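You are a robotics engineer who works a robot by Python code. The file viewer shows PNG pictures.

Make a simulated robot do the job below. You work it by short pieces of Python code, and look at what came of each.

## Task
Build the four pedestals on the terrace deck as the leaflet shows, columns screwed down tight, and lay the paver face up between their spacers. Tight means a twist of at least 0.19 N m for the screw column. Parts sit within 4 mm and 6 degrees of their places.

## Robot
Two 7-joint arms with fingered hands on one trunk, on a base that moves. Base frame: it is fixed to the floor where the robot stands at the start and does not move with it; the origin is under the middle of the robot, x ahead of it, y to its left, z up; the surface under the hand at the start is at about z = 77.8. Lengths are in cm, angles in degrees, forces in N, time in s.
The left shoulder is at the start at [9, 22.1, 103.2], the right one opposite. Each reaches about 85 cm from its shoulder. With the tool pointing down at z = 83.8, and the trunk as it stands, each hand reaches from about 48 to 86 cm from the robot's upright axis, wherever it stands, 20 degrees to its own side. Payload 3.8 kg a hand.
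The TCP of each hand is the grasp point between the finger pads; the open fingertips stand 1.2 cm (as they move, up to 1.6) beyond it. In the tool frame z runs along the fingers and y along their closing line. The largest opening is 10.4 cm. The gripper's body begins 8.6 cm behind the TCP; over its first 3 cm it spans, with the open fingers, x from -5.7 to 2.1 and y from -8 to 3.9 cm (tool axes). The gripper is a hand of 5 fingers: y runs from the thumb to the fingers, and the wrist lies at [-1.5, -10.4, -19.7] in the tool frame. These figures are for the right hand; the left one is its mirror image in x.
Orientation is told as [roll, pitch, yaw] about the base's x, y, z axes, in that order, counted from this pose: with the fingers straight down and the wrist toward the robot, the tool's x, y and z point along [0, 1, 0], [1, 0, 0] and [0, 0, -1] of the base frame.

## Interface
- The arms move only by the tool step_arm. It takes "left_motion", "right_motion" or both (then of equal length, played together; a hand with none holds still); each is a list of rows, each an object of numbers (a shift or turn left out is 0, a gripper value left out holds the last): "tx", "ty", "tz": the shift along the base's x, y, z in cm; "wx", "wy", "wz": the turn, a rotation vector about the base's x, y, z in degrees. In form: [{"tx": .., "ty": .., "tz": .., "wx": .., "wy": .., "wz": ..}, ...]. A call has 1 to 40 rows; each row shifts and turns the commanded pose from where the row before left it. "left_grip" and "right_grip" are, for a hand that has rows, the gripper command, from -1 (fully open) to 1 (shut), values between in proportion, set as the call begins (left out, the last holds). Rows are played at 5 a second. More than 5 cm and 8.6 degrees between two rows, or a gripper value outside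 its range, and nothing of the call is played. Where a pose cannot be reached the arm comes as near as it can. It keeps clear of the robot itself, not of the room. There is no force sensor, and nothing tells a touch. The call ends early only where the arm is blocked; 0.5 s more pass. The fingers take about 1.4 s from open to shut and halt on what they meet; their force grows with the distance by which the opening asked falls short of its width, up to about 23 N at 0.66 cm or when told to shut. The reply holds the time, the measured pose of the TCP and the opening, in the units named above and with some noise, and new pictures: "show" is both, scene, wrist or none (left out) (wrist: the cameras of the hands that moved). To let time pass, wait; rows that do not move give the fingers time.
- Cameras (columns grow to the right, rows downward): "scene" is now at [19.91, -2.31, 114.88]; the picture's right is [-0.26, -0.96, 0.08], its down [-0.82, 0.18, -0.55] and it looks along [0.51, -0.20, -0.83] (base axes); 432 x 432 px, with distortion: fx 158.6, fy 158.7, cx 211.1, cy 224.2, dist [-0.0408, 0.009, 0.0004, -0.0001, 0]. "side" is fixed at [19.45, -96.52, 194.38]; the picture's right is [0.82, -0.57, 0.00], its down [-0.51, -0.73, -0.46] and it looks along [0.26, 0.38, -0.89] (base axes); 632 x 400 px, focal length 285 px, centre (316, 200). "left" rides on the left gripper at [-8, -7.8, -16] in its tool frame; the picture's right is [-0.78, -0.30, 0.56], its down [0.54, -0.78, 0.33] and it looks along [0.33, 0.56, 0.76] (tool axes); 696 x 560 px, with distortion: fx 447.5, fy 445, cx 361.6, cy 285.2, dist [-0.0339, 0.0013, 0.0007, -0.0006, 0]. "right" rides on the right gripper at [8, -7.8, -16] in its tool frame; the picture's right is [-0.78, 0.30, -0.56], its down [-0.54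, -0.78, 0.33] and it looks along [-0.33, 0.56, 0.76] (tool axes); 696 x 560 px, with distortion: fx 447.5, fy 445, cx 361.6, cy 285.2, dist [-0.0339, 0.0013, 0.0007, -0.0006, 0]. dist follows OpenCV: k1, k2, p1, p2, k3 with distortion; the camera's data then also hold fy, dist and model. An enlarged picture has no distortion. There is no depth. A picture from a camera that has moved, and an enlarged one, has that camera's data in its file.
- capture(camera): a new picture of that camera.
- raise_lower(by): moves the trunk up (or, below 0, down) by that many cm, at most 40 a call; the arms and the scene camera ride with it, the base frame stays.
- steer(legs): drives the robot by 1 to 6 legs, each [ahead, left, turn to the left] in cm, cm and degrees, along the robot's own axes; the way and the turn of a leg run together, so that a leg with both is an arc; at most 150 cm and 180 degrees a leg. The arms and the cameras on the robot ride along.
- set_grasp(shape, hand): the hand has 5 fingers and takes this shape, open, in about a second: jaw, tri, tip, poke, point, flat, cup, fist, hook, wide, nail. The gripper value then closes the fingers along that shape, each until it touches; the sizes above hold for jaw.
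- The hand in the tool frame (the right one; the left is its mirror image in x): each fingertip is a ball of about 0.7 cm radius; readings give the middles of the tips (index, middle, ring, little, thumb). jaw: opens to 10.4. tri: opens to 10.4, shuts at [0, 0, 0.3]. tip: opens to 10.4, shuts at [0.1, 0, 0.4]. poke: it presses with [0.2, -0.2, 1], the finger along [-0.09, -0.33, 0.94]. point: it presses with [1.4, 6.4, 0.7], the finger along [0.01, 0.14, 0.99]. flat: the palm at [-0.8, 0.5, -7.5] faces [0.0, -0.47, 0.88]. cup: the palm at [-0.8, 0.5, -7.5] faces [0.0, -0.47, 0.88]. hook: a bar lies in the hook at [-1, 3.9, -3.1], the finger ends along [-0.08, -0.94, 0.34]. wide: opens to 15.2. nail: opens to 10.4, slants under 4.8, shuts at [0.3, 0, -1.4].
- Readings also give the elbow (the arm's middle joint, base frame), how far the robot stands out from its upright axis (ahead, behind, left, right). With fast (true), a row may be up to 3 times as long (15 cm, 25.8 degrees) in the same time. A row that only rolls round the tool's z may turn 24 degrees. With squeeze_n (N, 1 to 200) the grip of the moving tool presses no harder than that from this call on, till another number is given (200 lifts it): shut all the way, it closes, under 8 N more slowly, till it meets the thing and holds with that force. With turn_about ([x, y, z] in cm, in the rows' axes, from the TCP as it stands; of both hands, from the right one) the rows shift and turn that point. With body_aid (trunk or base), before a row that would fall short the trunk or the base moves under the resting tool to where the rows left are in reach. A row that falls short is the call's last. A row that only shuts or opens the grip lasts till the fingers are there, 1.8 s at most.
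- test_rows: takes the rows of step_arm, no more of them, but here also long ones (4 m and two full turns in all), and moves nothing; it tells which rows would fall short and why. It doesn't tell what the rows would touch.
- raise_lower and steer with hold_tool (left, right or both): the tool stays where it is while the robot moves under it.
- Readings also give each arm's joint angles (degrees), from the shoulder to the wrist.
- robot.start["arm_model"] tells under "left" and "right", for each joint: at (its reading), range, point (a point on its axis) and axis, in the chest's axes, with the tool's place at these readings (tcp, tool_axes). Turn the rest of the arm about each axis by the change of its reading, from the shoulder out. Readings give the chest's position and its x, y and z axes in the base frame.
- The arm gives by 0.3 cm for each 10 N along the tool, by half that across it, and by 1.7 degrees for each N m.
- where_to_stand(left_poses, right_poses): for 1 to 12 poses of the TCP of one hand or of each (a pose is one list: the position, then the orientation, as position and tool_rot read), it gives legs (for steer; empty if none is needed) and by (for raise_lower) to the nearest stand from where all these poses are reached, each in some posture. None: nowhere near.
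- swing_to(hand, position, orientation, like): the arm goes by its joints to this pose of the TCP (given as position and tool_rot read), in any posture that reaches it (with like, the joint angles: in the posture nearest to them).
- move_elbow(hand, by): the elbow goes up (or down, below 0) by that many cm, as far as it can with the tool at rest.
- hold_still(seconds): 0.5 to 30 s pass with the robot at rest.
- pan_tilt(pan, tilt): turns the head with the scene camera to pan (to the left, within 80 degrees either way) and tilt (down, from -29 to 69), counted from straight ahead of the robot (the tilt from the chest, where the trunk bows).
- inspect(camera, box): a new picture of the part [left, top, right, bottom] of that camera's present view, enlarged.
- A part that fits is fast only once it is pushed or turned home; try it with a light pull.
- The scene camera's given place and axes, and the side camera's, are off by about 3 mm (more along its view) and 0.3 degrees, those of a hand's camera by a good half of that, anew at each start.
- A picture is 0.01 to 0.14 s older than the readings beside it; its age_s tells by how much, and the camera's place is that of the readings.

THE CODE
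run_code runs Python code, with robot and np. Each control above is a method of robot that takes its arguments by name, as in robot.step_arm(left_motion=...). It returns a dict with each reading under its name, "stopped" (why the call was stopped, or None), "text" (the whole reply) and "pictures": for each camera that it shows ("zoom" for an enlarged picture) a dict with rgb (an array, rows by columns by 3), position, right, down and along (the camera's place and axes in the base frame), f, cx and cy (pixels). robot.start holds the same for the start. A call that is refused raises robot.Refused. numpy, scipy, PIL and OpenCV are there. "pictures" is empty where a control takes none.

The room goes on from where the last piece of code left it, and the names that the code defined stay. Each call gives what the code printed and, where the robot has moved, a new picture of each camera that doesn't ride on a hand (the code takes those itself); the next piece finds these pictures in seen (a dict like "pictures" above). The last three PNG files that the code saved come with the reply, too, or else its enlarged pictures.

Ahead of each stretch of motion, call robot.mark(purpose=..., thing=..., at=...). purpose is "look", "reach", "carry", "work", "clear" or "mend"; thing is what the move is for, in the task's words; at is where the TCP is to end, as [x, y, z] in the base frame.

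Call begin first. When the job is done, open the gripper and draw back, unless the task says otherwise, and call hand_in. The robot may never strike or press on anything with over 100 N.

Request:
begin()

```text
The code runs in /workdir/runs/start0.
clock: 0.0
left_position: [49.12, -7.17, 109.29]
left_tool_rot: [0.0, 0.0, 0.1]
left_opening: 10.36
left_shape: jaw
left_fingertips: [[-0.56, 5.83, 0.29], [1.1, 5.9, 0.35], [2.86, 5.99, 0.0], [4.27, 5.78, -1.87], [-0.05, -5.91, 0.16]]
left_joint angles: [120.4, 5.4, -60.2, 89.8, 64.5, -115.2, 72.5]
left_elbow: [37.16, 22.56, 111.74]
right_position: [40.5, -45.88, 106.07]
right_tool_rot: [0.0, 0.0, -0.1]
right_opening: 10.35
right_shape: jaw
right_fingertips: [[0.64, 5.73, 0.29], [-1.07, 5.93, 0.39], [-2.8, 5.86, 0.04], [-4.3, 5.71, -1.88], [0.02, -5.89, 0.18]]
right_joint angles: [31.7, 74.3, 40.6, 111.5, 82.4, -111.9, 11.8]
right_elbow: [13.12, -50.53, 98.13]
trunk travel left (down, up): [-12.5, 33.1]
robot x, y, heading: [-0.32, -0.28, -0.2]
stands out: [56.8, 31.6, 30.0, 57.1]
chest position: [5.19, 0.07, 104.34]
chest axes: [[0.9593, 0.0, -0.2825], [0.0, 1.0, 0.0001], [0.2825, -0.0001, 0.9593]]
head pan, tilt: [-15.8, 40.9]
at 0 s; pictures: scene, side
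```

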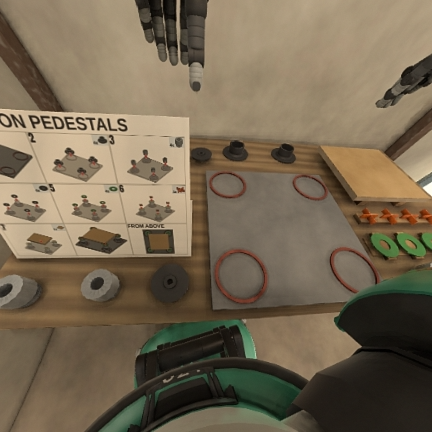

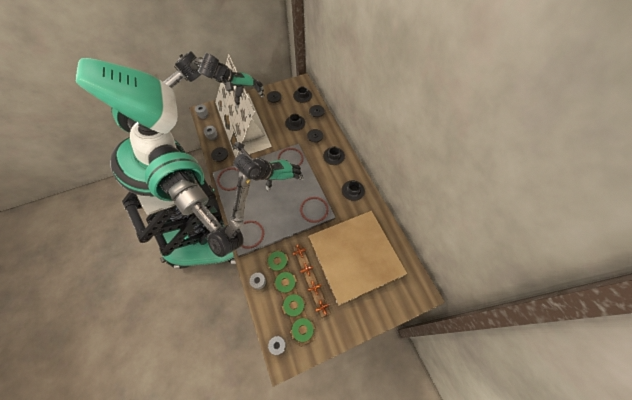

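```python
from PIL import Image
import json
print({k:(v if k not in('pictures','text') else None) for k,v in robot.start.items()})
for k,v in robot.start['pictures'].items(): print(k,{a:b for a,b in v.items() if a!='rgb'})
r=robot.inspect(camera='scene',box=[0,105,200,265])
print(r['text'])
Image.fromarray(r['pictures']['zoom']['rgb']).save('a.png')
print(r['pictures']['zoom']['rgb'].shape)
r=robot.inspect(camera='side',box=[180,50,360,230])
Image.fromarray(r['pictures']['zoom']['rgb']).save('b.png')
r=robot.inspect(camera='side',box=[225,200,425,380])
Image.fromarray(r['pictures']['zoom']['rgb']).save('c.png')
```

```text
{'stopped': None, 'text': None, 'clock': 0.0, 'left_position': [49.12, -7.17, 109.29], 'left_tool_rot': [0.0, 0.0, 0.1], 'left_opening': 10.36, 'left_shape': 'jaw', 'left_fingertips': [[-0.56, 5.83, 0.29], [1.1, 5.9, 0.35], [2.86, 5.99, 0.0], [4.27, 5.78, -1.87], [-0.05, -5.91, 0.16]], 'left_joint angles': [120.4, 5.4, -60.2, 89.8, 64.5, -115.2, 72.5], 'left_elbow': [37.16, 22.56, 111.74], 'right_position': [40.5, -45.88, 106.07], 'right_tool_rot': [0.0, 0.0, -0.1], 'right_opening': 10.35, 'right_shape': 'jaw', 'right_fingertips': [[0.64, 5.73, 0.29], [-1.07, 5.93, 0.39], [-2.8, 5.86, 0.04], [-4.3, 5.71, -1.88], [0.02, -5.89, 0.18]], 'right_joint angles': [31.7, 74.3, 40.6, 111.5, 82.4, -111.9, 11.8], 'right_elbow': [13.12, -50.53, 98.13], 'trunk travel left (down, up)': [-12.5, 33.1], 'robot x, y, heading': [-0.32, -0.28, -0.2], 'stands out': [56.8, 31.6, 30.0, 57.1], 'chest position': [5.19, 0.07, 104.34], 'chest axes': [[0.9593, 0.0, -0.2825], [0.0, 1.0, 0.0001], [0.2825, -0.0001, 0.9593]], 'head pan, tilt': [-15.8, 40.9], 'pictures': None, 'arm_model': {'left': {'at': [120.43, 5.44, -60.2, 89.82, 64.53, -115.17, 72.53], 'range': [[-66.0, 170.0], [-23.0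, 147.0], [-147.0, 147.0], [2.0, 144.0], [-164.0, 164.0], [-115.0, 115.0], [-172.0, 172.0]], 'point': [[3.96, 15.22, 0.02], [3.96, 22.12, 0.02], [11.48, 22.95, 4.44], [28.49, 22.34, 16.14], [29.16, 13.56, 22.58], [25.18, -5.69, 33.1], [29.59, -5.69, 29.82]], 'axis': [[0.0, -1.0, 0.0001], [-0.5068, 0.0001, 0.8621], [-0.8582, -0.0948, -0.5045], [0.4804, -0.4949, -0.7241], [0.1784, 0.8635, -0.4718], [-0.5687, -0.3008, -0.7655], [-0.8026, -0.0007, 0.5966]], 'slides': [False, False, False, False, False, False, False], 'tcp': [40.76, -7.18, 17.12], 'tool_axes': [[-0.001, 1.0, -0.0001], [0.9594, 0.001, 0.2819], [0.2819, 0.0002, -0.9594]]}, 'right': {'at': [31.74, 74.31, 40.62, 111.52, 82.43, -111.94, 11.77], 'range': [[-66.0, 170.0], [-23.0, 147.0], [-147.0, 147.0], [2.0, 144.0], [-164.0, 164.0], [-115.0, 115.0], [-172.0, 172.0]], 'point': [[3.96, -15.19, 0.02], [3.96, -22.1, 0.02], [5.21, -30.53, -1.99], [9.05, -50.73, -3.93], [12.32, -51.58, 6.44], [17.7, -47.36, 27.66], [22.11, -47.36, 24.38]], 'axis': [[0.0, -1.0, 0.0001], [-0.8503, 0.0, -0.5263], [0.1423, -0.9628, -0.2299], [-0.9382, -0.2052, 0.2786], [0.2413, 0.1894, 0.9518], [0.1223, -0.9789, 0.1637], [0.8029, 0.0006, -0.5961]], 'slides': [False, False, False, False, False, False, False], 'tcp': [33.29, -45.85, 11.69], 'tool_axes': [[-0.0007, 1.0, 0.0001], [0.9593, 0.0006, 0.2825], [0.2825, 0.0003, -0.9593]]}}}
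scene {'position': array([ 19.91,  -2.31, 114.88]), 'right': array([-0.2606, -0.9624,  0.0766]), 'down': array([-0.8184,  0.1781, -0.5463]), 'along': array([ 0.5121, -0.205 , -0.8341]), 'f': 158.6, 'cx': 211.1, 'cy': 224.2, 'fy': 158.7, 'dist': array([-0.0408,  0.009 ,  0.0004, -0.0001,  0.    ]), 'model': 'radial', 'age_s': 0.02}
right {'position': array([ 32.72, -37.88, 122.06]), 'right': array([ 0.2972, -0.7765,  0.5555]), 'down': array([-0.7764, -0.5352, -0.3327]), 'along': array([ 0.5557, -0.3324, -0.762 ]), 'f': 447.5, 'cx': 361.6, 'cy': 285.2, 'fy': 445.0, 'dist': array([-0.0339,  0.0013,  0.0007, -0.0006,  0.    ]), 'model': 'radial', 'age_s': 0.024}
left {'position': array([ 41.58, -15.31, 125.11]), 'right': array([-0.2958, -0.7756, -0.5576]), 'down': array([-0.777 ,  0.5349, -0.332 ]), 'along': array([ 0.5558,  0.335 , -0.7609]), 'f': 447.5, 'cx': 361.6, 'cy': 285.2, 'fy': 445.0, 'dist': array([-0.0339,  0.0013,  0.0007, -0.0006,  0.    ]), 'model': 'radial', 'age_s': 0.029}
side {'position': array([ 19.45, -96.52, 194.38]), 'right': array([ 0.8189, -0.574 ,  0.    ]), 'down': array([-0.5098, -0.7273, -0.4595]), 'along': array([ 0.2638,  0.3763, -0.8882]), 'f': 285.0, 'cx': 316.0, 'cy': 200.0, 'age_s': 0.026}
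2.06 times; it has an f, cx and cy of its own
(432, 432, 3)
at 0 s; pictures: a.png, b.png, c.png
```

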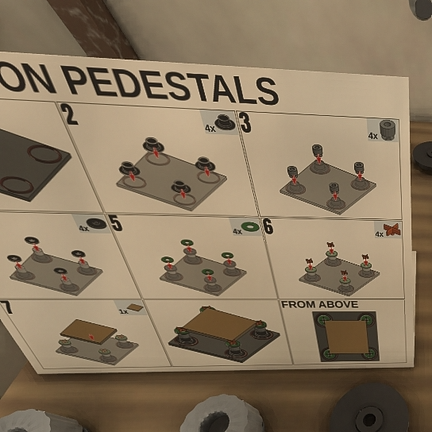

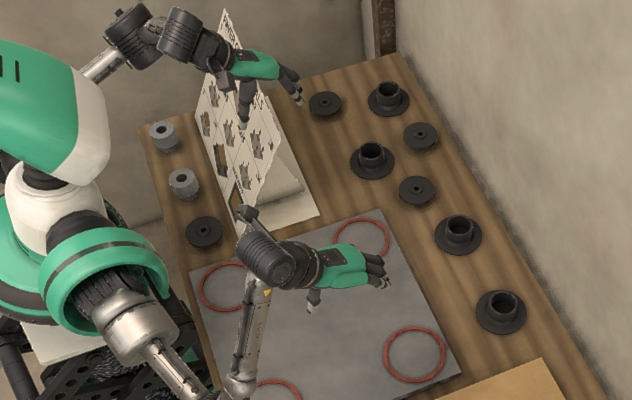

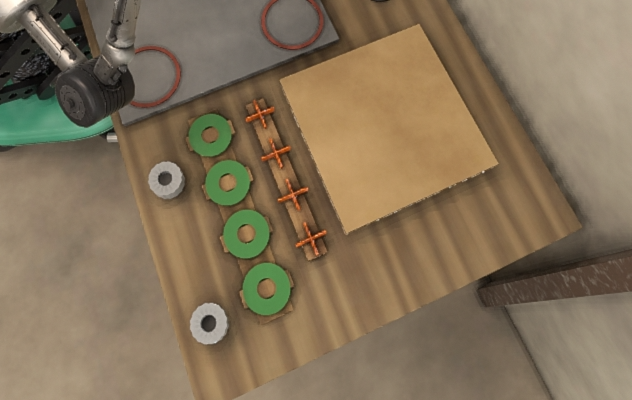

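```python
def zoom(cam,box,name=None):
    r=robot.inspect(camera=cam,box=box)
    p=r['pictures']['zoom']
    if name: Image.fromarray(p['rgb']).save(name)
    return p
def mosaic(ps,name,cols=2,scale=1):
    ims=[Image.fromarray(p['rgb']) if isinstance(p,dict) else Image.fromarray(p) for p in ps]
    w=max(i.width for i in ims);h=max(i.height for i in ims)
    rows=(len(ims)+cols-1)//cols
    M=Image.new('RGB',(w*cols,h*rows))
    for k,i in enumerate(ims): M.paste(i,((k%cols)*w,(k//cols)*h))
    if scale!=1: M=M.resize((int(M.width*scale),int(M.height*scale)),Image.LANCZOS)
    M.save(name)
ps=[zoom('scene',b) for b in ([0,125,62,187],[42,125,114,197],[115,125,187,197],[0,175,62,237],[55,170,127,242],[120,170,192,242])]
mosaic(ps,'a.png',3,1.2)
ps=[zoom('scene',b) for b in ([5,205,75,275],[60,205,130,275],[120,205,190,275])]
mosaic(ps,'b.png',3,1.2)
```

```text
at 0 s; pictures: a.png, b.png
```

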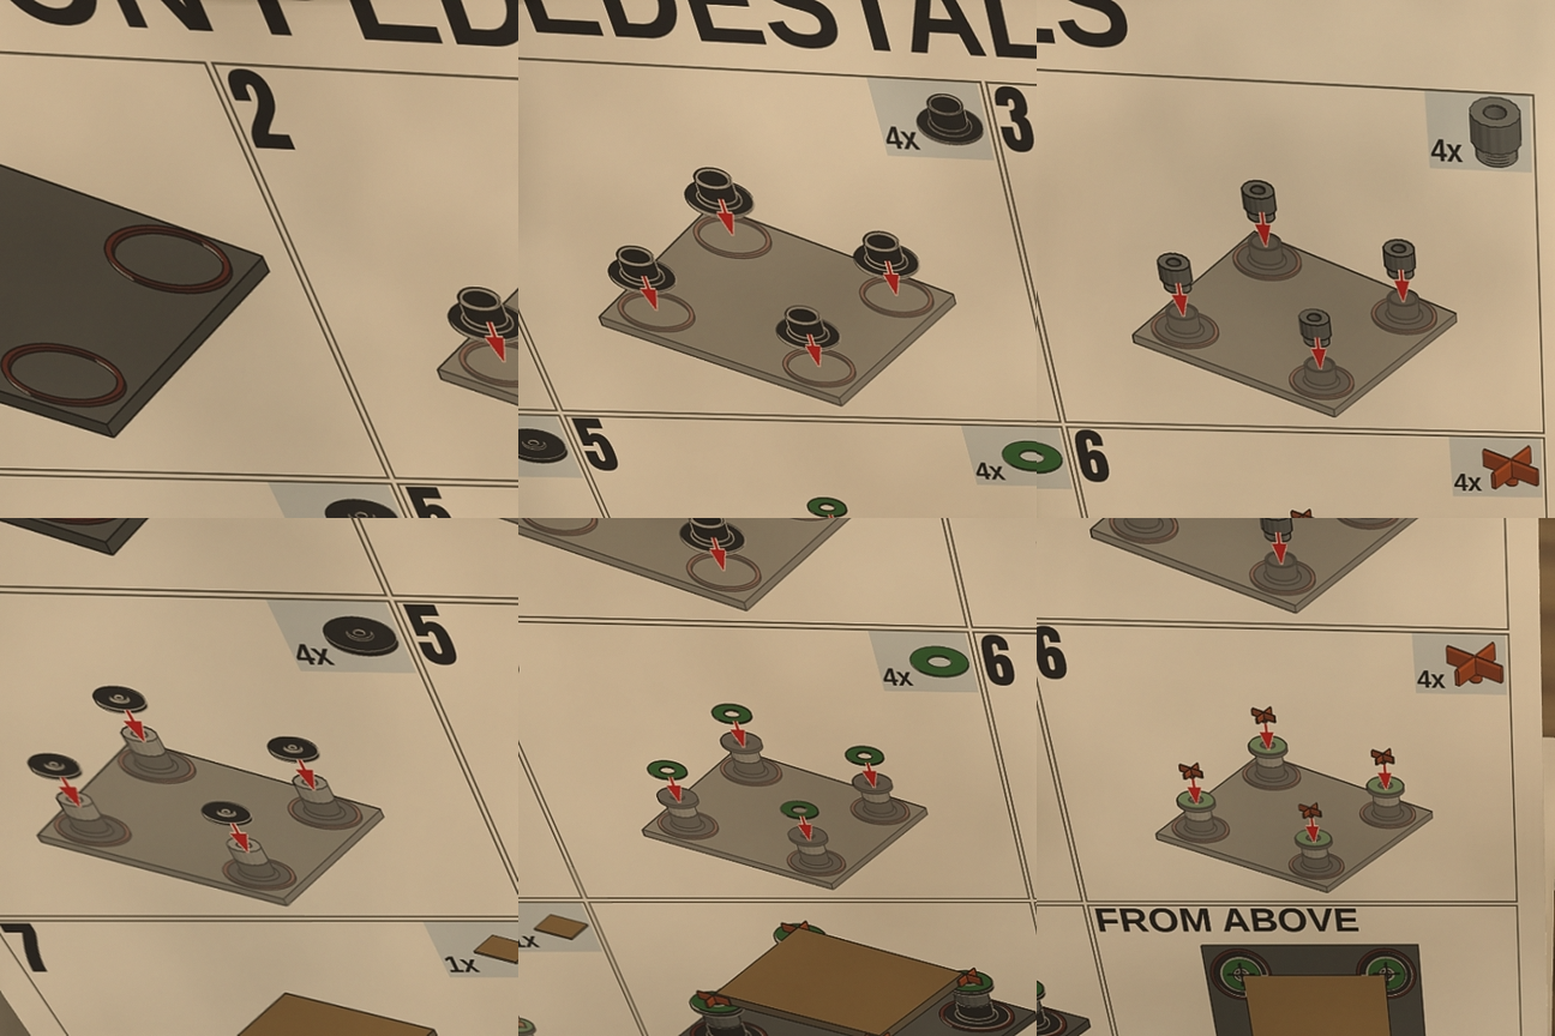

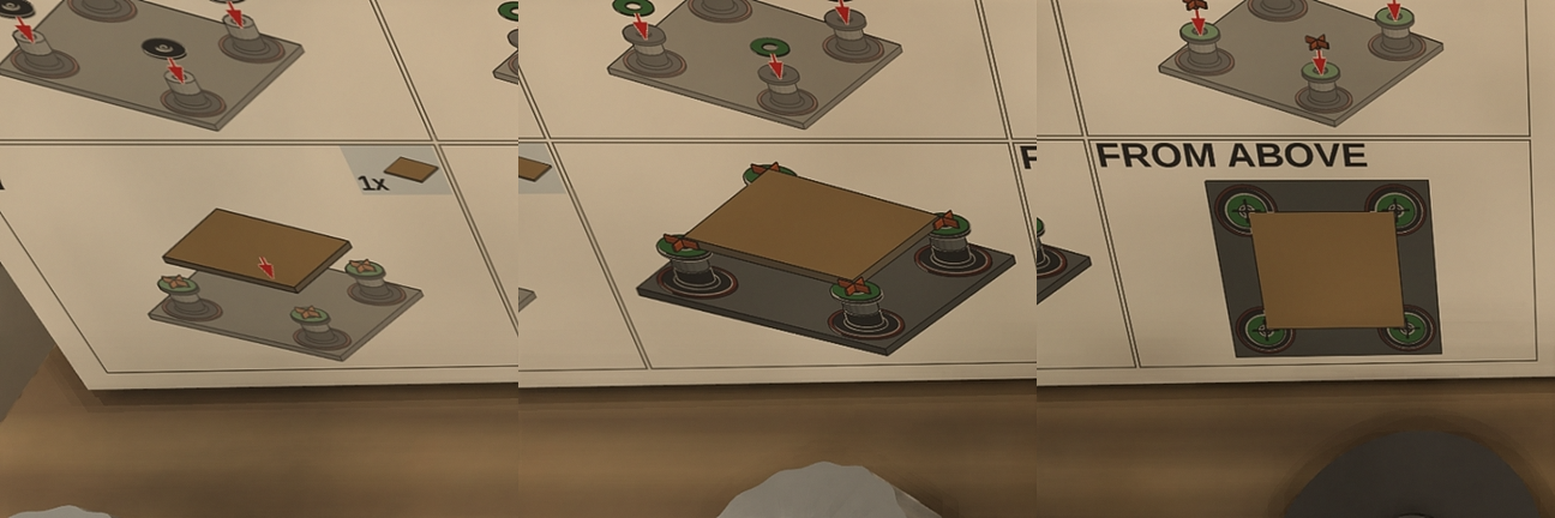

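```python
L=robot.capture(camera='left')['pictures']['left']; R=robot.capture(camera='right')['pictures']['right']
Image.fromarray(L['rgb']).save('a.png');Image.fromarray(R['rgb']).save('b.png')
ps=[zoom('scene',b) for b in ([90,130,120,160],[160,128,190,158],[160,180,190,210],[95,178,125,208],[28,178,58,208],[140,225,180,265])]
mosaic(ps,'c.png',3,1.0)
```

```text
at 0 s; pictures: a.png, b.png, c.png
```

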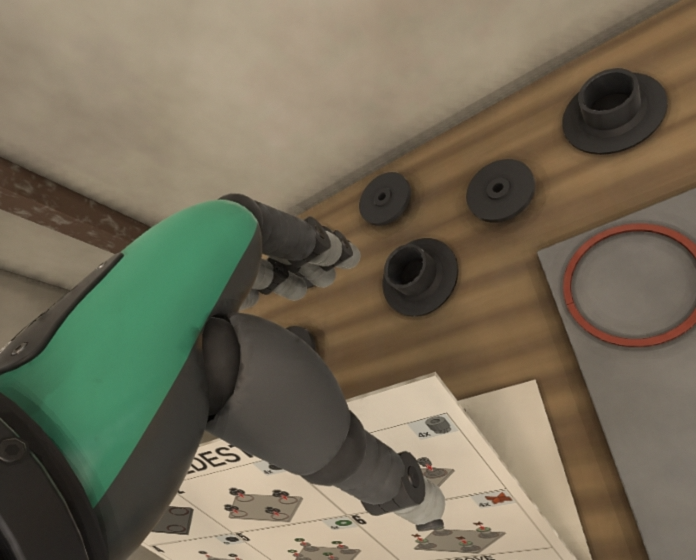

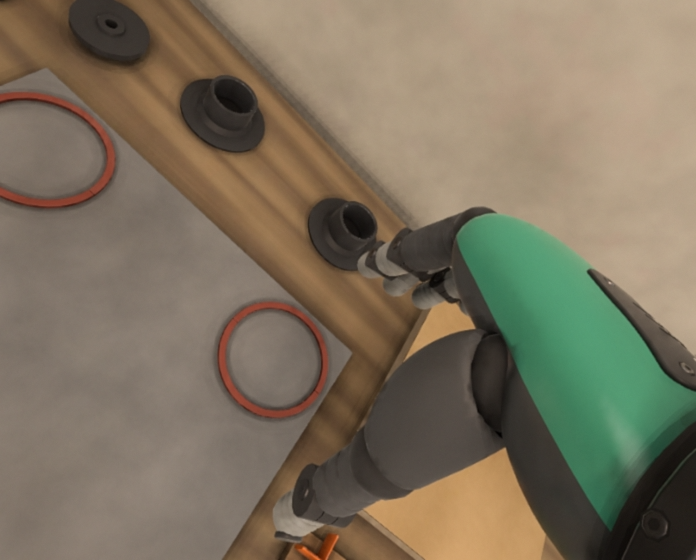

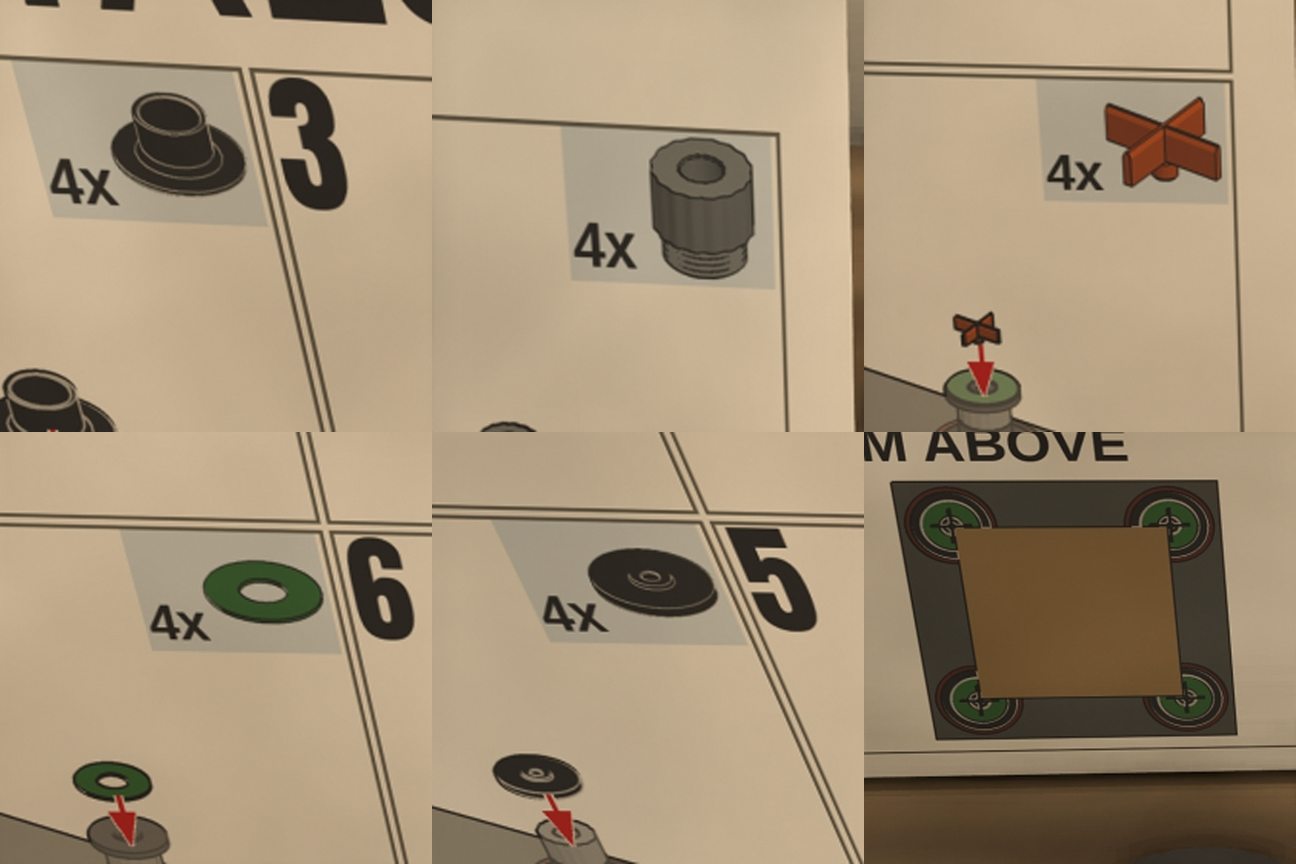

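```python
import cv2
from scipy.spatial.transform import Rotation as Rot
from scipy.optimize import least_squares
def Kd(p):
    K=np.array([[p['f'],0,p['cx']],[0,p.get('fy',p['f']),p['cy']],[0,0,1.]])
    d=np.array(p.get('dist',np.zeros(5)),float) if p.get('dist',None) is not None else np.zeros(5)
    return K,d
def camR(p):
    M=np.array([p['right'],p['down'],p['along']],float)
    u,s,vt=np.linalg.svd(M); return u@vt
def ray(p,uv):
    K,d=Kd(p)
    uv=np.array(uv,float).reshape(-1,1,2)
    xy=cv2.undistortPointsIter(uv,K,d,None,None,(3,50,1e-9)).reshape(-1,2)
    v=np.c_[xy,np.ones(len(xy))]@camR(p)
    return v/np.linalg.norm(v,axis=1)[:,None]
def onz(p,uv,z):
    v=ray(p,uv); o=np.array(p['position'],float)
    P=o+v*((z-o[2])/v[:,2])[:,None]
    return P[0] if np.ndim(uv)==1 else P
def proj(p,P):
    K,d=Kd(p); P=np.array(P,float); one=P.ndim==1
    c=(P.reshape(-1,3)-p['position'])@camR(p).T
    x=c[:,0]/c[:,2];y=c[:,1]/c[:,2];r2=x*x+y*y
    k=1+d[0]*r2+d[1]*r2**2+d[4]*r2**3
    xd=x*k+2*d[2]*x*y+d[3]*(r2+2*x*x); yd=y*k+d[2]*(r2+2*y*y)+2*d[3]*x*y
    uv=np.c_[K[0,0]*xd+K[0,2],K[1,1]*yd+K[1,2]]
    uv[c[:,2]<=0]=-1e4
    return uv[0] if one else uv
def tri(obs):
    A=np.zeros((3,3));b=np.zeros(3)
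    for p,uv in obs:
        v=ray(p,uv)[0];M=np.eye(3)-np.outer(v,v);A+=M;b+=M@p['position']
    X=np.linalg.solve(A,b)
    return X,[np.round(np.linalg.norm(np.cross(X-p['position'],ray(p,uv)[0])),2) for p,uv in obs]
def ortho(p,x0,x1,y0,y1,z,s=10,grid=5):
    # picture: up=+x, left=+y
    xs=x1-(np.arange(int((x1-x0)*s))+.5)/s; ys=y1-(np.arange(int((y1-y0)*s))+.5)/s
    X,Y=np.meshgrid(xs,ys,indexing='ij')
    uv=proj(p,np.c_[X.ravel(),Y.ravel(),np.full(X.size,z)]).astype(np.float32)
    im=cv2.remap(np.ascontiguousarray(p['rgb']),uv[:,0].reshape(X.shape),uv[:,1].reshape(X.shape),cv2.INTER_CUBIC)
    if grid:
        for x in np.arange(np.ceil(x0/grid)*grid,x1,grid):
            r=int((x1-x)*s); im[r,::4]=(0,255,255); cv2.putText(im,'%g'%x,(2,r-2),0,.4,(255,255,0),1)
        for y in np.arange(np.ceil(y0/grid)*grid,y1,grid):
            c=int((y1-y)*s)
            if c<im.shape[1]: im[::4,c]=(0,255,255); cv2.putText(im,'%g'%y,(c+2,12),0,.4,(255,255,0),1)
    return im
S0=robot.capture(camera='scene')['pictures']['scene']; D0=robot.capture(camera='side')['pictures']['side']
L0,R0=L,R
print(tri([(L0,[537,250]),(R0,[49,68]),(S0,[205.5,171])]))
Dz=zoom('side',[170,60,460,390])
Image.fromarray(ortho(Dz,10,85,-85,50,76.5,10,10)).save('a.png')
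Image.fromarray(ortho(S0,10,85,-85,50,76.5,10,10)).save('b.png')
```

```text
(array([ 66.33363864, -15.74645974,  77.01005247]), [np.float64(0.5), np.float64(0.41), np.float64(0.11)])
Traceback (most recent call last):
  File "code4", line 54, in <module>
    Image.fromarray(ortho(Dz,10,85,-85,50,76.5,10,10)).save('a.png')
                    ~~~~~^^^^^^^^^^^^^^^^^^^^^^^^^^^^
  File "code4", line 45, in ortho
    r=int((x1-x)*s); im[r,::4]=(0,255,255); cv2.putText(im,'%g'%x,(2,r-2),0,.4,(255,255,0),1)
                     ~~^^^^^^^
IndexError: index 750 is out of bounds for axis 0 with size 750
at 0 s; pictures: 024_zoom.png
```

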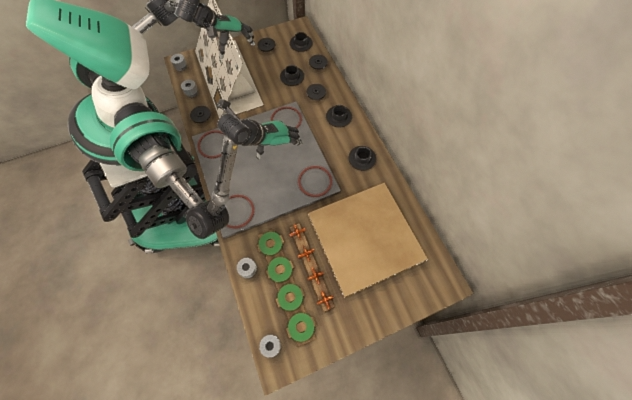

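```python
def ortho(p,x0,x1,y0,y1,z,s=10,grid=5):
    xs=x1-(np.arange(int((x1-x0)*s))+.5)/s; ys=y1-(np.arange(int((y1-y0)*s))+.5)/s
    X,Y=np.meshgrid(xs,ys,indexing='ij')
    uv=proj(p,np.c_[X.ravel(),Y.ravel(),np.full(X.size,z)]).astype(np.float32)
    im=cv2.remap(np.ascontiguousarray(p['rgb']),uv[:,0].reshape(X.shape),uv[:,1].reshape(X.shape),cv2.INTER_CUBIC)
    if grid:
        for x in np.arange(np.ceil(x0/grid)*grid,x1,grid):
            r=int((x1-x)*s)
            if r<im.shape[0]: im[r,::4]=(0,255,255); cv2.putText(im,'%g'%x,(2,r-2),0,.4,(255,255,0),1)
        for y in np.arange(np.ceil(y0/grid)*grid,y1,grid):
            c=int((y1-y)*s)
            if c<im.shape[1]: im[::4,c]=(0,255,255); cv2.putText(im,'%g'%y,(c+2,12),0,.4,(255,255,0),1)
    return im
Image.fromarray(ortho(Dz,10,95,-100,50,76.5,9,10)).save('a.png')
Image.fromarray(ortho(S0,10,95,-100,50,76.5,9,10)).save('b.png')
```

```text
at 0 s; pictures: a.png, b.png
```

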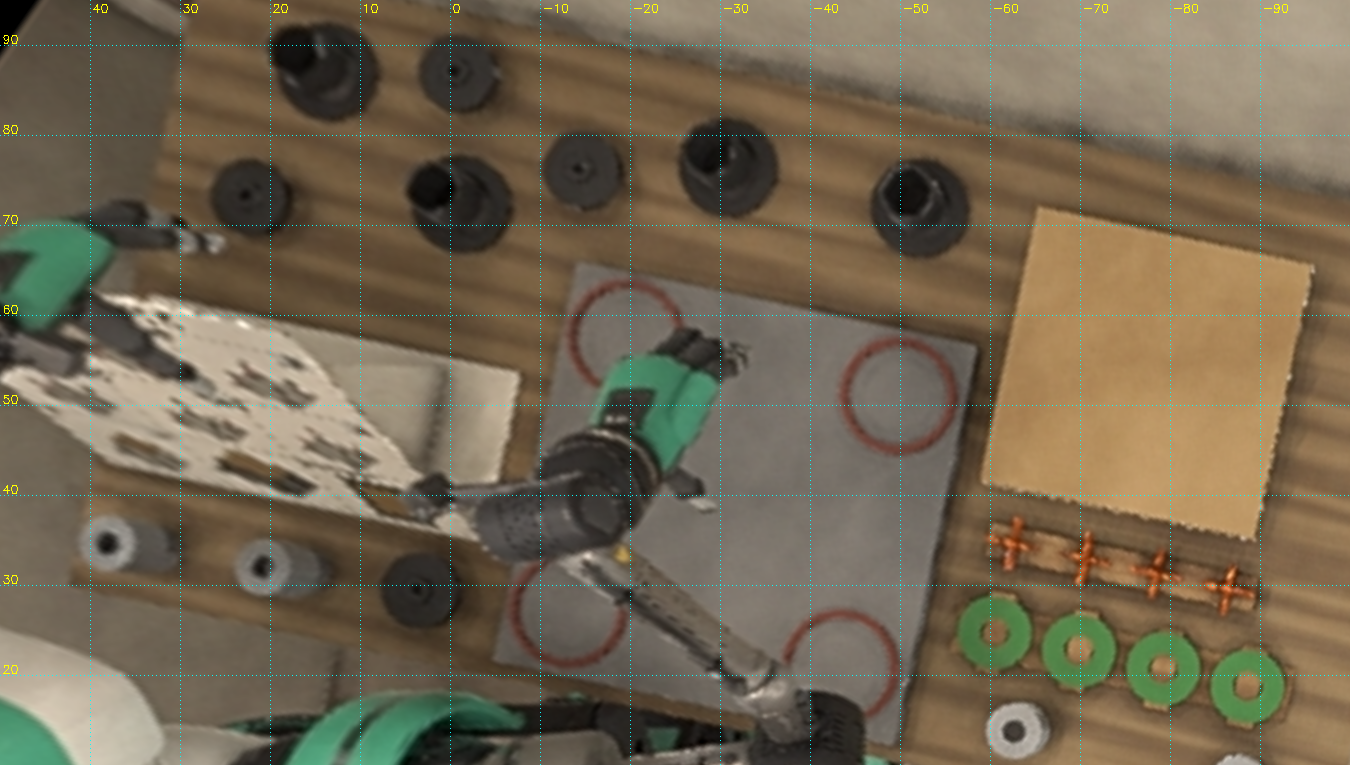

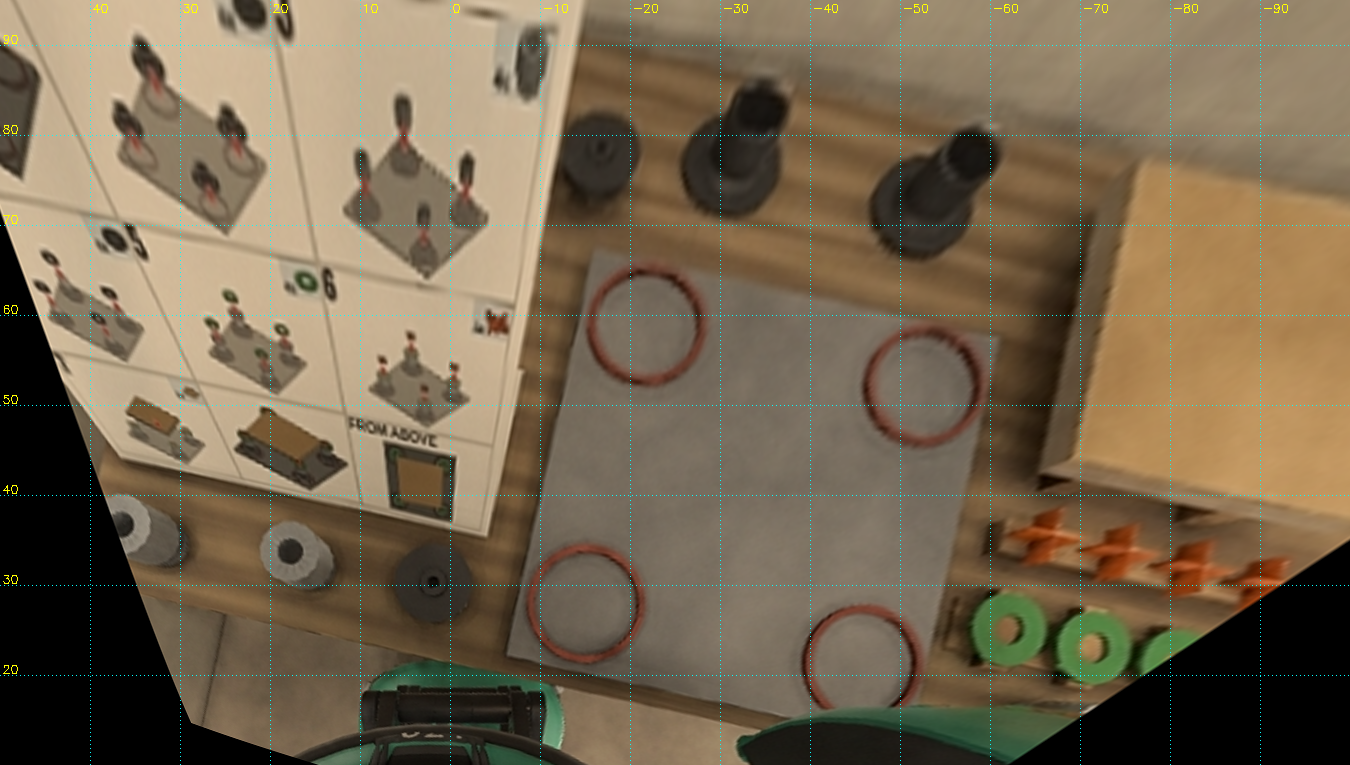

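```python
import time
ps=[zoom('scene',b) for b in ([0,255,72,327],[65,250,137,322],[135,250,207,322],[315,140,387,212],[355,190,427,262],[360,150,432,222])]
mosaic(ps,'a.png',3,1.2)
ps=[zoom('side',b) for b in ([235,235,340,302],[250,290,355,357],[290,205,420,310],[180,95,285,162])]
mosaic(ps,'b.png',2,1.2)
ps=[zoom('left',b) for b in ([550,50,680,170],[440,135,560,245],[360,220,480,330])]+[zoom('right',[260,480,380,560])]
mosaic(ps,'c.png',2,1.0)
```

```text
at 0 s; pictures: a.png, b.png, c.png
```

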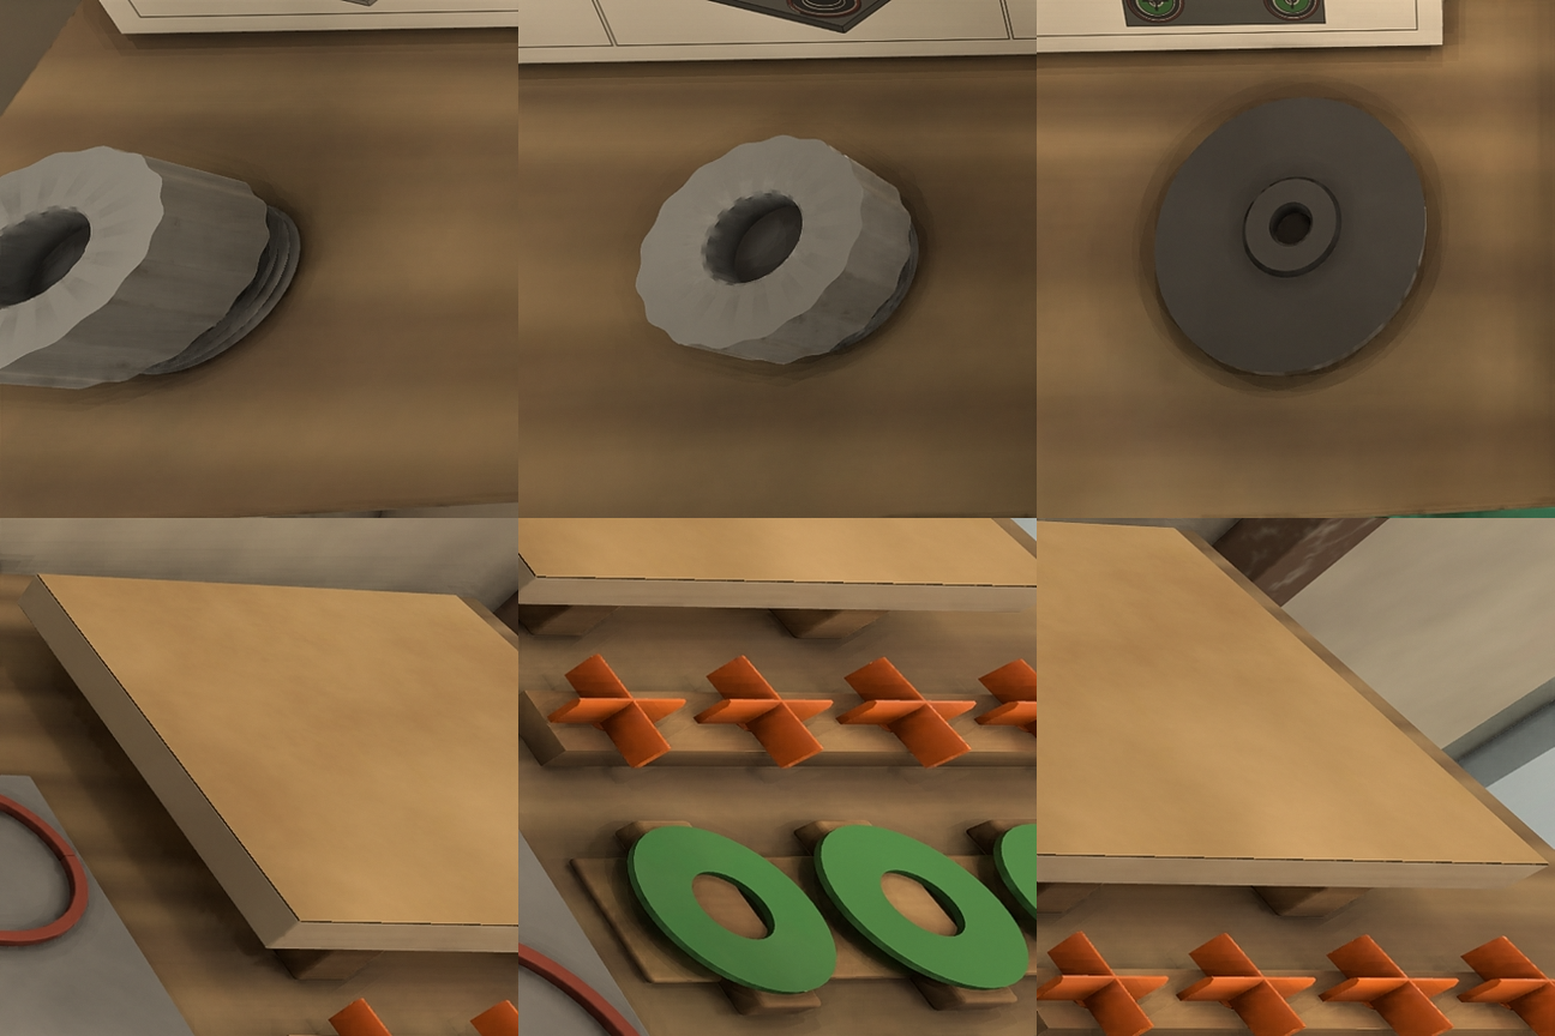

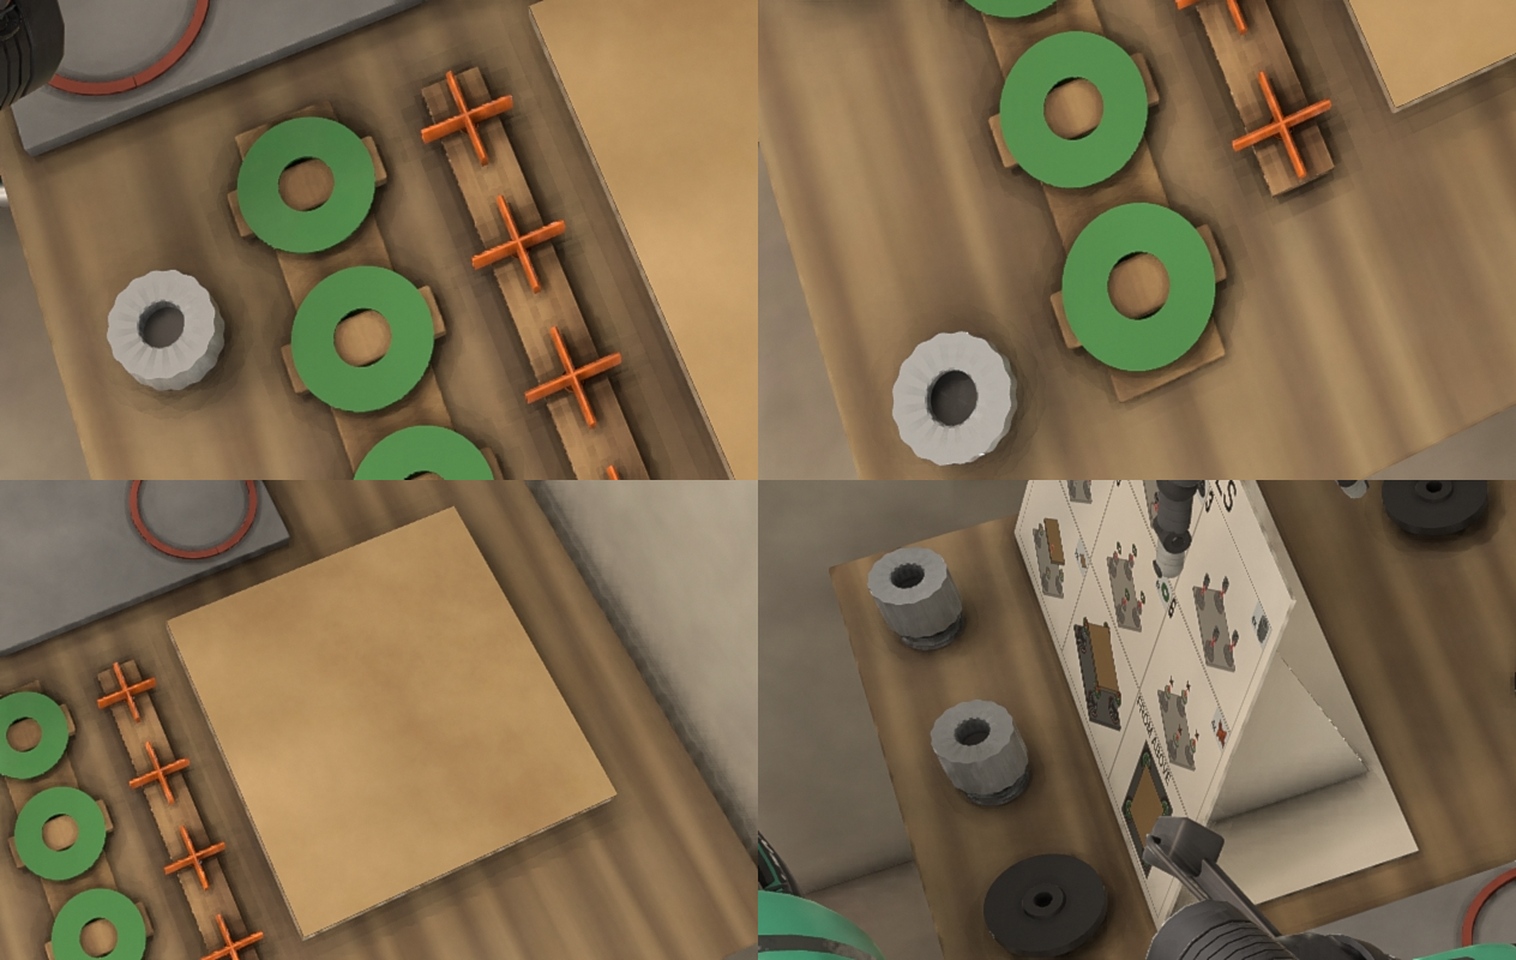

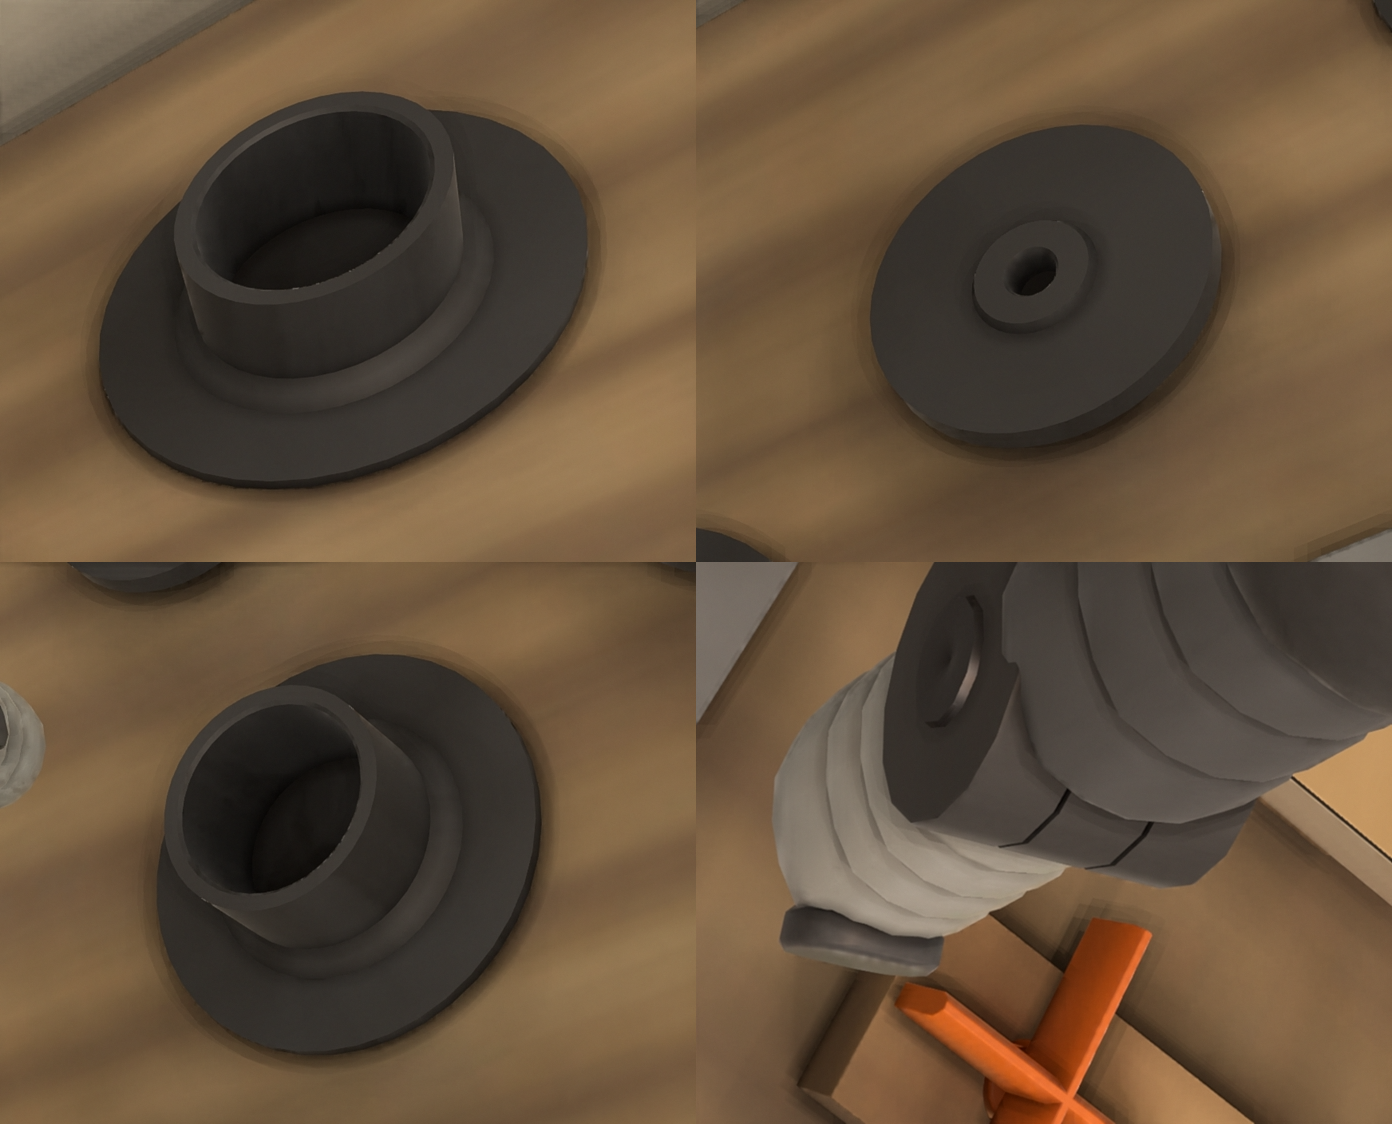

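```python
from scipy.ndimage import map_coordinates,gaussian_filter
def zoom_at(cam,ref,P,rad,minpx=0):
    # enlarged picture round the 3D point P (radius rad cm); ref: a present full picture of that camera
    P=np.array(P,float)
    pts=P+rad*np.array([[np.cos(a),np.sin(a),h] for a in np.linspace(0,6.28,12) for h in (-.3,.3)])
    uv=proj(ref,pts); H,W=ref['rgb'].shape[:2]
    lo=uv.min(0);hi=uv.max(0);c=(lo+hi)/2
    s=max((hi-lo)[0]/W,(hi-lo)[1]/H,1/6.)
    w,h=s*W,s*H
    if s>=1: return zoom(cam,[0,0,W,H])
    l=np.clip(c[0]-w/2,0,W-w);t=np.clip(c[1]-h/2,0,H-h)
    return zoom(cam,[int(l),int(t),int(l+w),int(t+h)])
def circ(c,r,n=90,a0=0,a1=360):
    a=np.radians(np.linspace(a0,a1,n,endpoint=False))
    return np.array(c,float)+r*np.c_[np.cos(a),np.sin(a),0*a]
def chan(p,mode):
    im=p['rgb'].astype(float)
    if mode=='red': return (im[...,0]-im[...,1])/(im.sum(2)+30)*400
    if mode=='green': return (im[...,1]-im[...,0])/(im.sum(2)+30)*400
    if mode=='warm': return (im[...,0]-im[...,2])
    if mode=='gray': return im.mean(2)
    if mode=='log': return 60*np.log(im.mean(2)+8)
def edges(p,c,r,mode,sign,win=0.5,n=90,a0=0,a1=360,thr=1.0,sig=1.0):
    # sign=+1: the channel rises going outward, -1: falls, 0: either
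    g=gaussian_filter(chan(p,mode),sig);H,W=g.shape
    ts=np.linspace(-win,win,81);out=[];st=[]
    for P in circ([0,0,0],1,n,a0,a1):
        uv=proj(p,np.array(c,float)+np.outer(r+ts,P))
        if uv.min()<2 or uv[:,0].max()>W-3 or uv[:,1].max()>H-3: continue
        v=map_coordinates(g,[uv[:,1],uv[:,0]],order=3,prefilter=False)
        step=np.linalg.norm(uv[-1]-uv[0])/80
        d=np.gradient(v)/step; d=np.abs(d) if sign==0 else d*sign
        i=int(np.argmax(d))
        if i<2 or i>78 or d[i]<thr: continue
        lo=i;hi=i
        while lo>0 and d[lo-1]>d[i]*.6: lo-=1
        while hi<80 and d[hi+1]>d[i]*.6: hi+=1
        w=d[lo:hi+1]-d[i]*.6
        out.append((uv[lo:hi+1]*w[:,None]).sum(0)/w.sum());st.append(d[i])
    return np.array(out).reshape(-1,2)
def fitc(p,uv,z,c0,r=None,r0=3):
    Q=onz(p,uv,z)[:,:2]
    f=lambda x:np.linalg.norm(Q-x[:2],axis=1)-(x[2] if r is None else r)
    s=least_squares(f,[c0[0],c0[1],r0],loss='cauchy',f_scale=.04)
    res=f(s.x); return s.x[:2],(s.x[2] if r is None else r),np.abs(res)<.1,res
def findc(p,c,r,mode,sign,wins=(0.8,0.3),fix=False,**k):
    c=np.array(c,float)
    for w in wins:
        uv=edges(p,c,r,mode,sign,w,**k)
        if len(uv)<6: return None
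        xy,rr,ok,res=fitc(p,uv,c[2],c,r if fix else None,r); c[:2]=xy; r=rr
    return dict(c=c,r=r,uv=uv[ok],n=int(ok.sum()),rms=float(np.sqrt(np.mean(res[ok]**2))) if ok.any() else 9,p=p)
def draw(p,curves=(),pts=(),col=(0,255,255)):
    im=np.ascontiguousarray(p['rgb']).copy()
    for C in curves:
        for u in proj(p,np.array(C).reshape(-1,3)):
            if abs(u).max()<5000: cv2.circle(im,(int(round(u[0])),int(round(u[1]))),0,col,-1)
    for U in pts:
        for u in np.array(U).reshape(-1,2): cv2.circle(im,(int(round(u[0])),int(round(u[1]))),1,(255,255,0),-1)
    return im
ref0={'scene':S0,'side':D0,'left':L0,'right':R0}
rg={'A':[27.0,-14.3],'B':[20.3,-44],'C':[50.7,-50.5],'D':[57.3,-20.5]}
Z0={};ims=[]
for k,xy in rg.items():
    for cam,ref in ref0.items():
        u=proj(ref,xy+[78.2]);H,W=ref['rgb'].shape[:2]
        if not(0<u[0]<W and 0<u[1]<H): continue
        p=zoom_at(cam,ref,xy+[78.2],8); Z0[k,cam]=p
        o=findc(p,xy+[78.2],6.5,'red',-1,(1.5,.4)); 
        if o is None: continue
        i=findc(p,o['c'],5.7,'red',1,(.6,.3))
        print(k,cam,o['c'].round(2),round(o['r'],2),o['n'],round(o['rms'],3),'|',i['c'].round(2),round(i['r'],2),i['n'])
        ims.append(draw(p,[],[o['uv'],i['uv']]))
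mosaic(ims,'a.png',4,.6)
```

```text
A scene [ 27.49 -14.6   78.2 ] 6.24 90 0.015 | [ 27.46 -14.56  78.2 ] 5.46 90
A side [ 27.22 -14.6   78.2 ] 6.37 58 0.024 | [ 27.13 -14.59  78.2 ] 5.47 69
B scene [ 21.02 -43.93  78.2 ] 6.36 69 0.048 | [ 21.14 -43.85  78.2 ] 5.32 71
B side [ 20.8  -44.37  78.2 ] 6.33 63 0.015 | [ 20.84 -44.38  78.2 ] 5.51 62
C scene [ 50.56 -50.53  78.2 ] 6.42 52 0.062 | [ 50.5  -50.44  78.2 ] 5.3 63
C side [ 50.61 -50.72  78.2 ] 6.33 90 0.02 | [ 50.6  -50.73  78.2 ] 5.51 90
C right [ 50.46 -50.8   78.2 ] 6.27 90 0.017 | [ 50.42 -50.76  78.2 ] 5.46 90
D scene [ 57.05 -21.09  78.2 ] 6.36 64 0.052 | [ 56.93 -21.05  78.2 ] 5.39 84
D side [ 56.99 -20.89  78.2 ] 6.32 61 0.024 | [ 56.91 -20.98  78.2 ] 5.52 69
D left [ 57.74 -21.45  78.2 ] 6.33 69 0.011 | [ 57.71 -21.41  78.2 ] 5.53 75
D right [ 56.75 -21.21  78.2 ] 6.32 60 0.018 | [ 56.77 -21.33  78.2 ] 5.4 62
at 0 s; pictures: a.png
```

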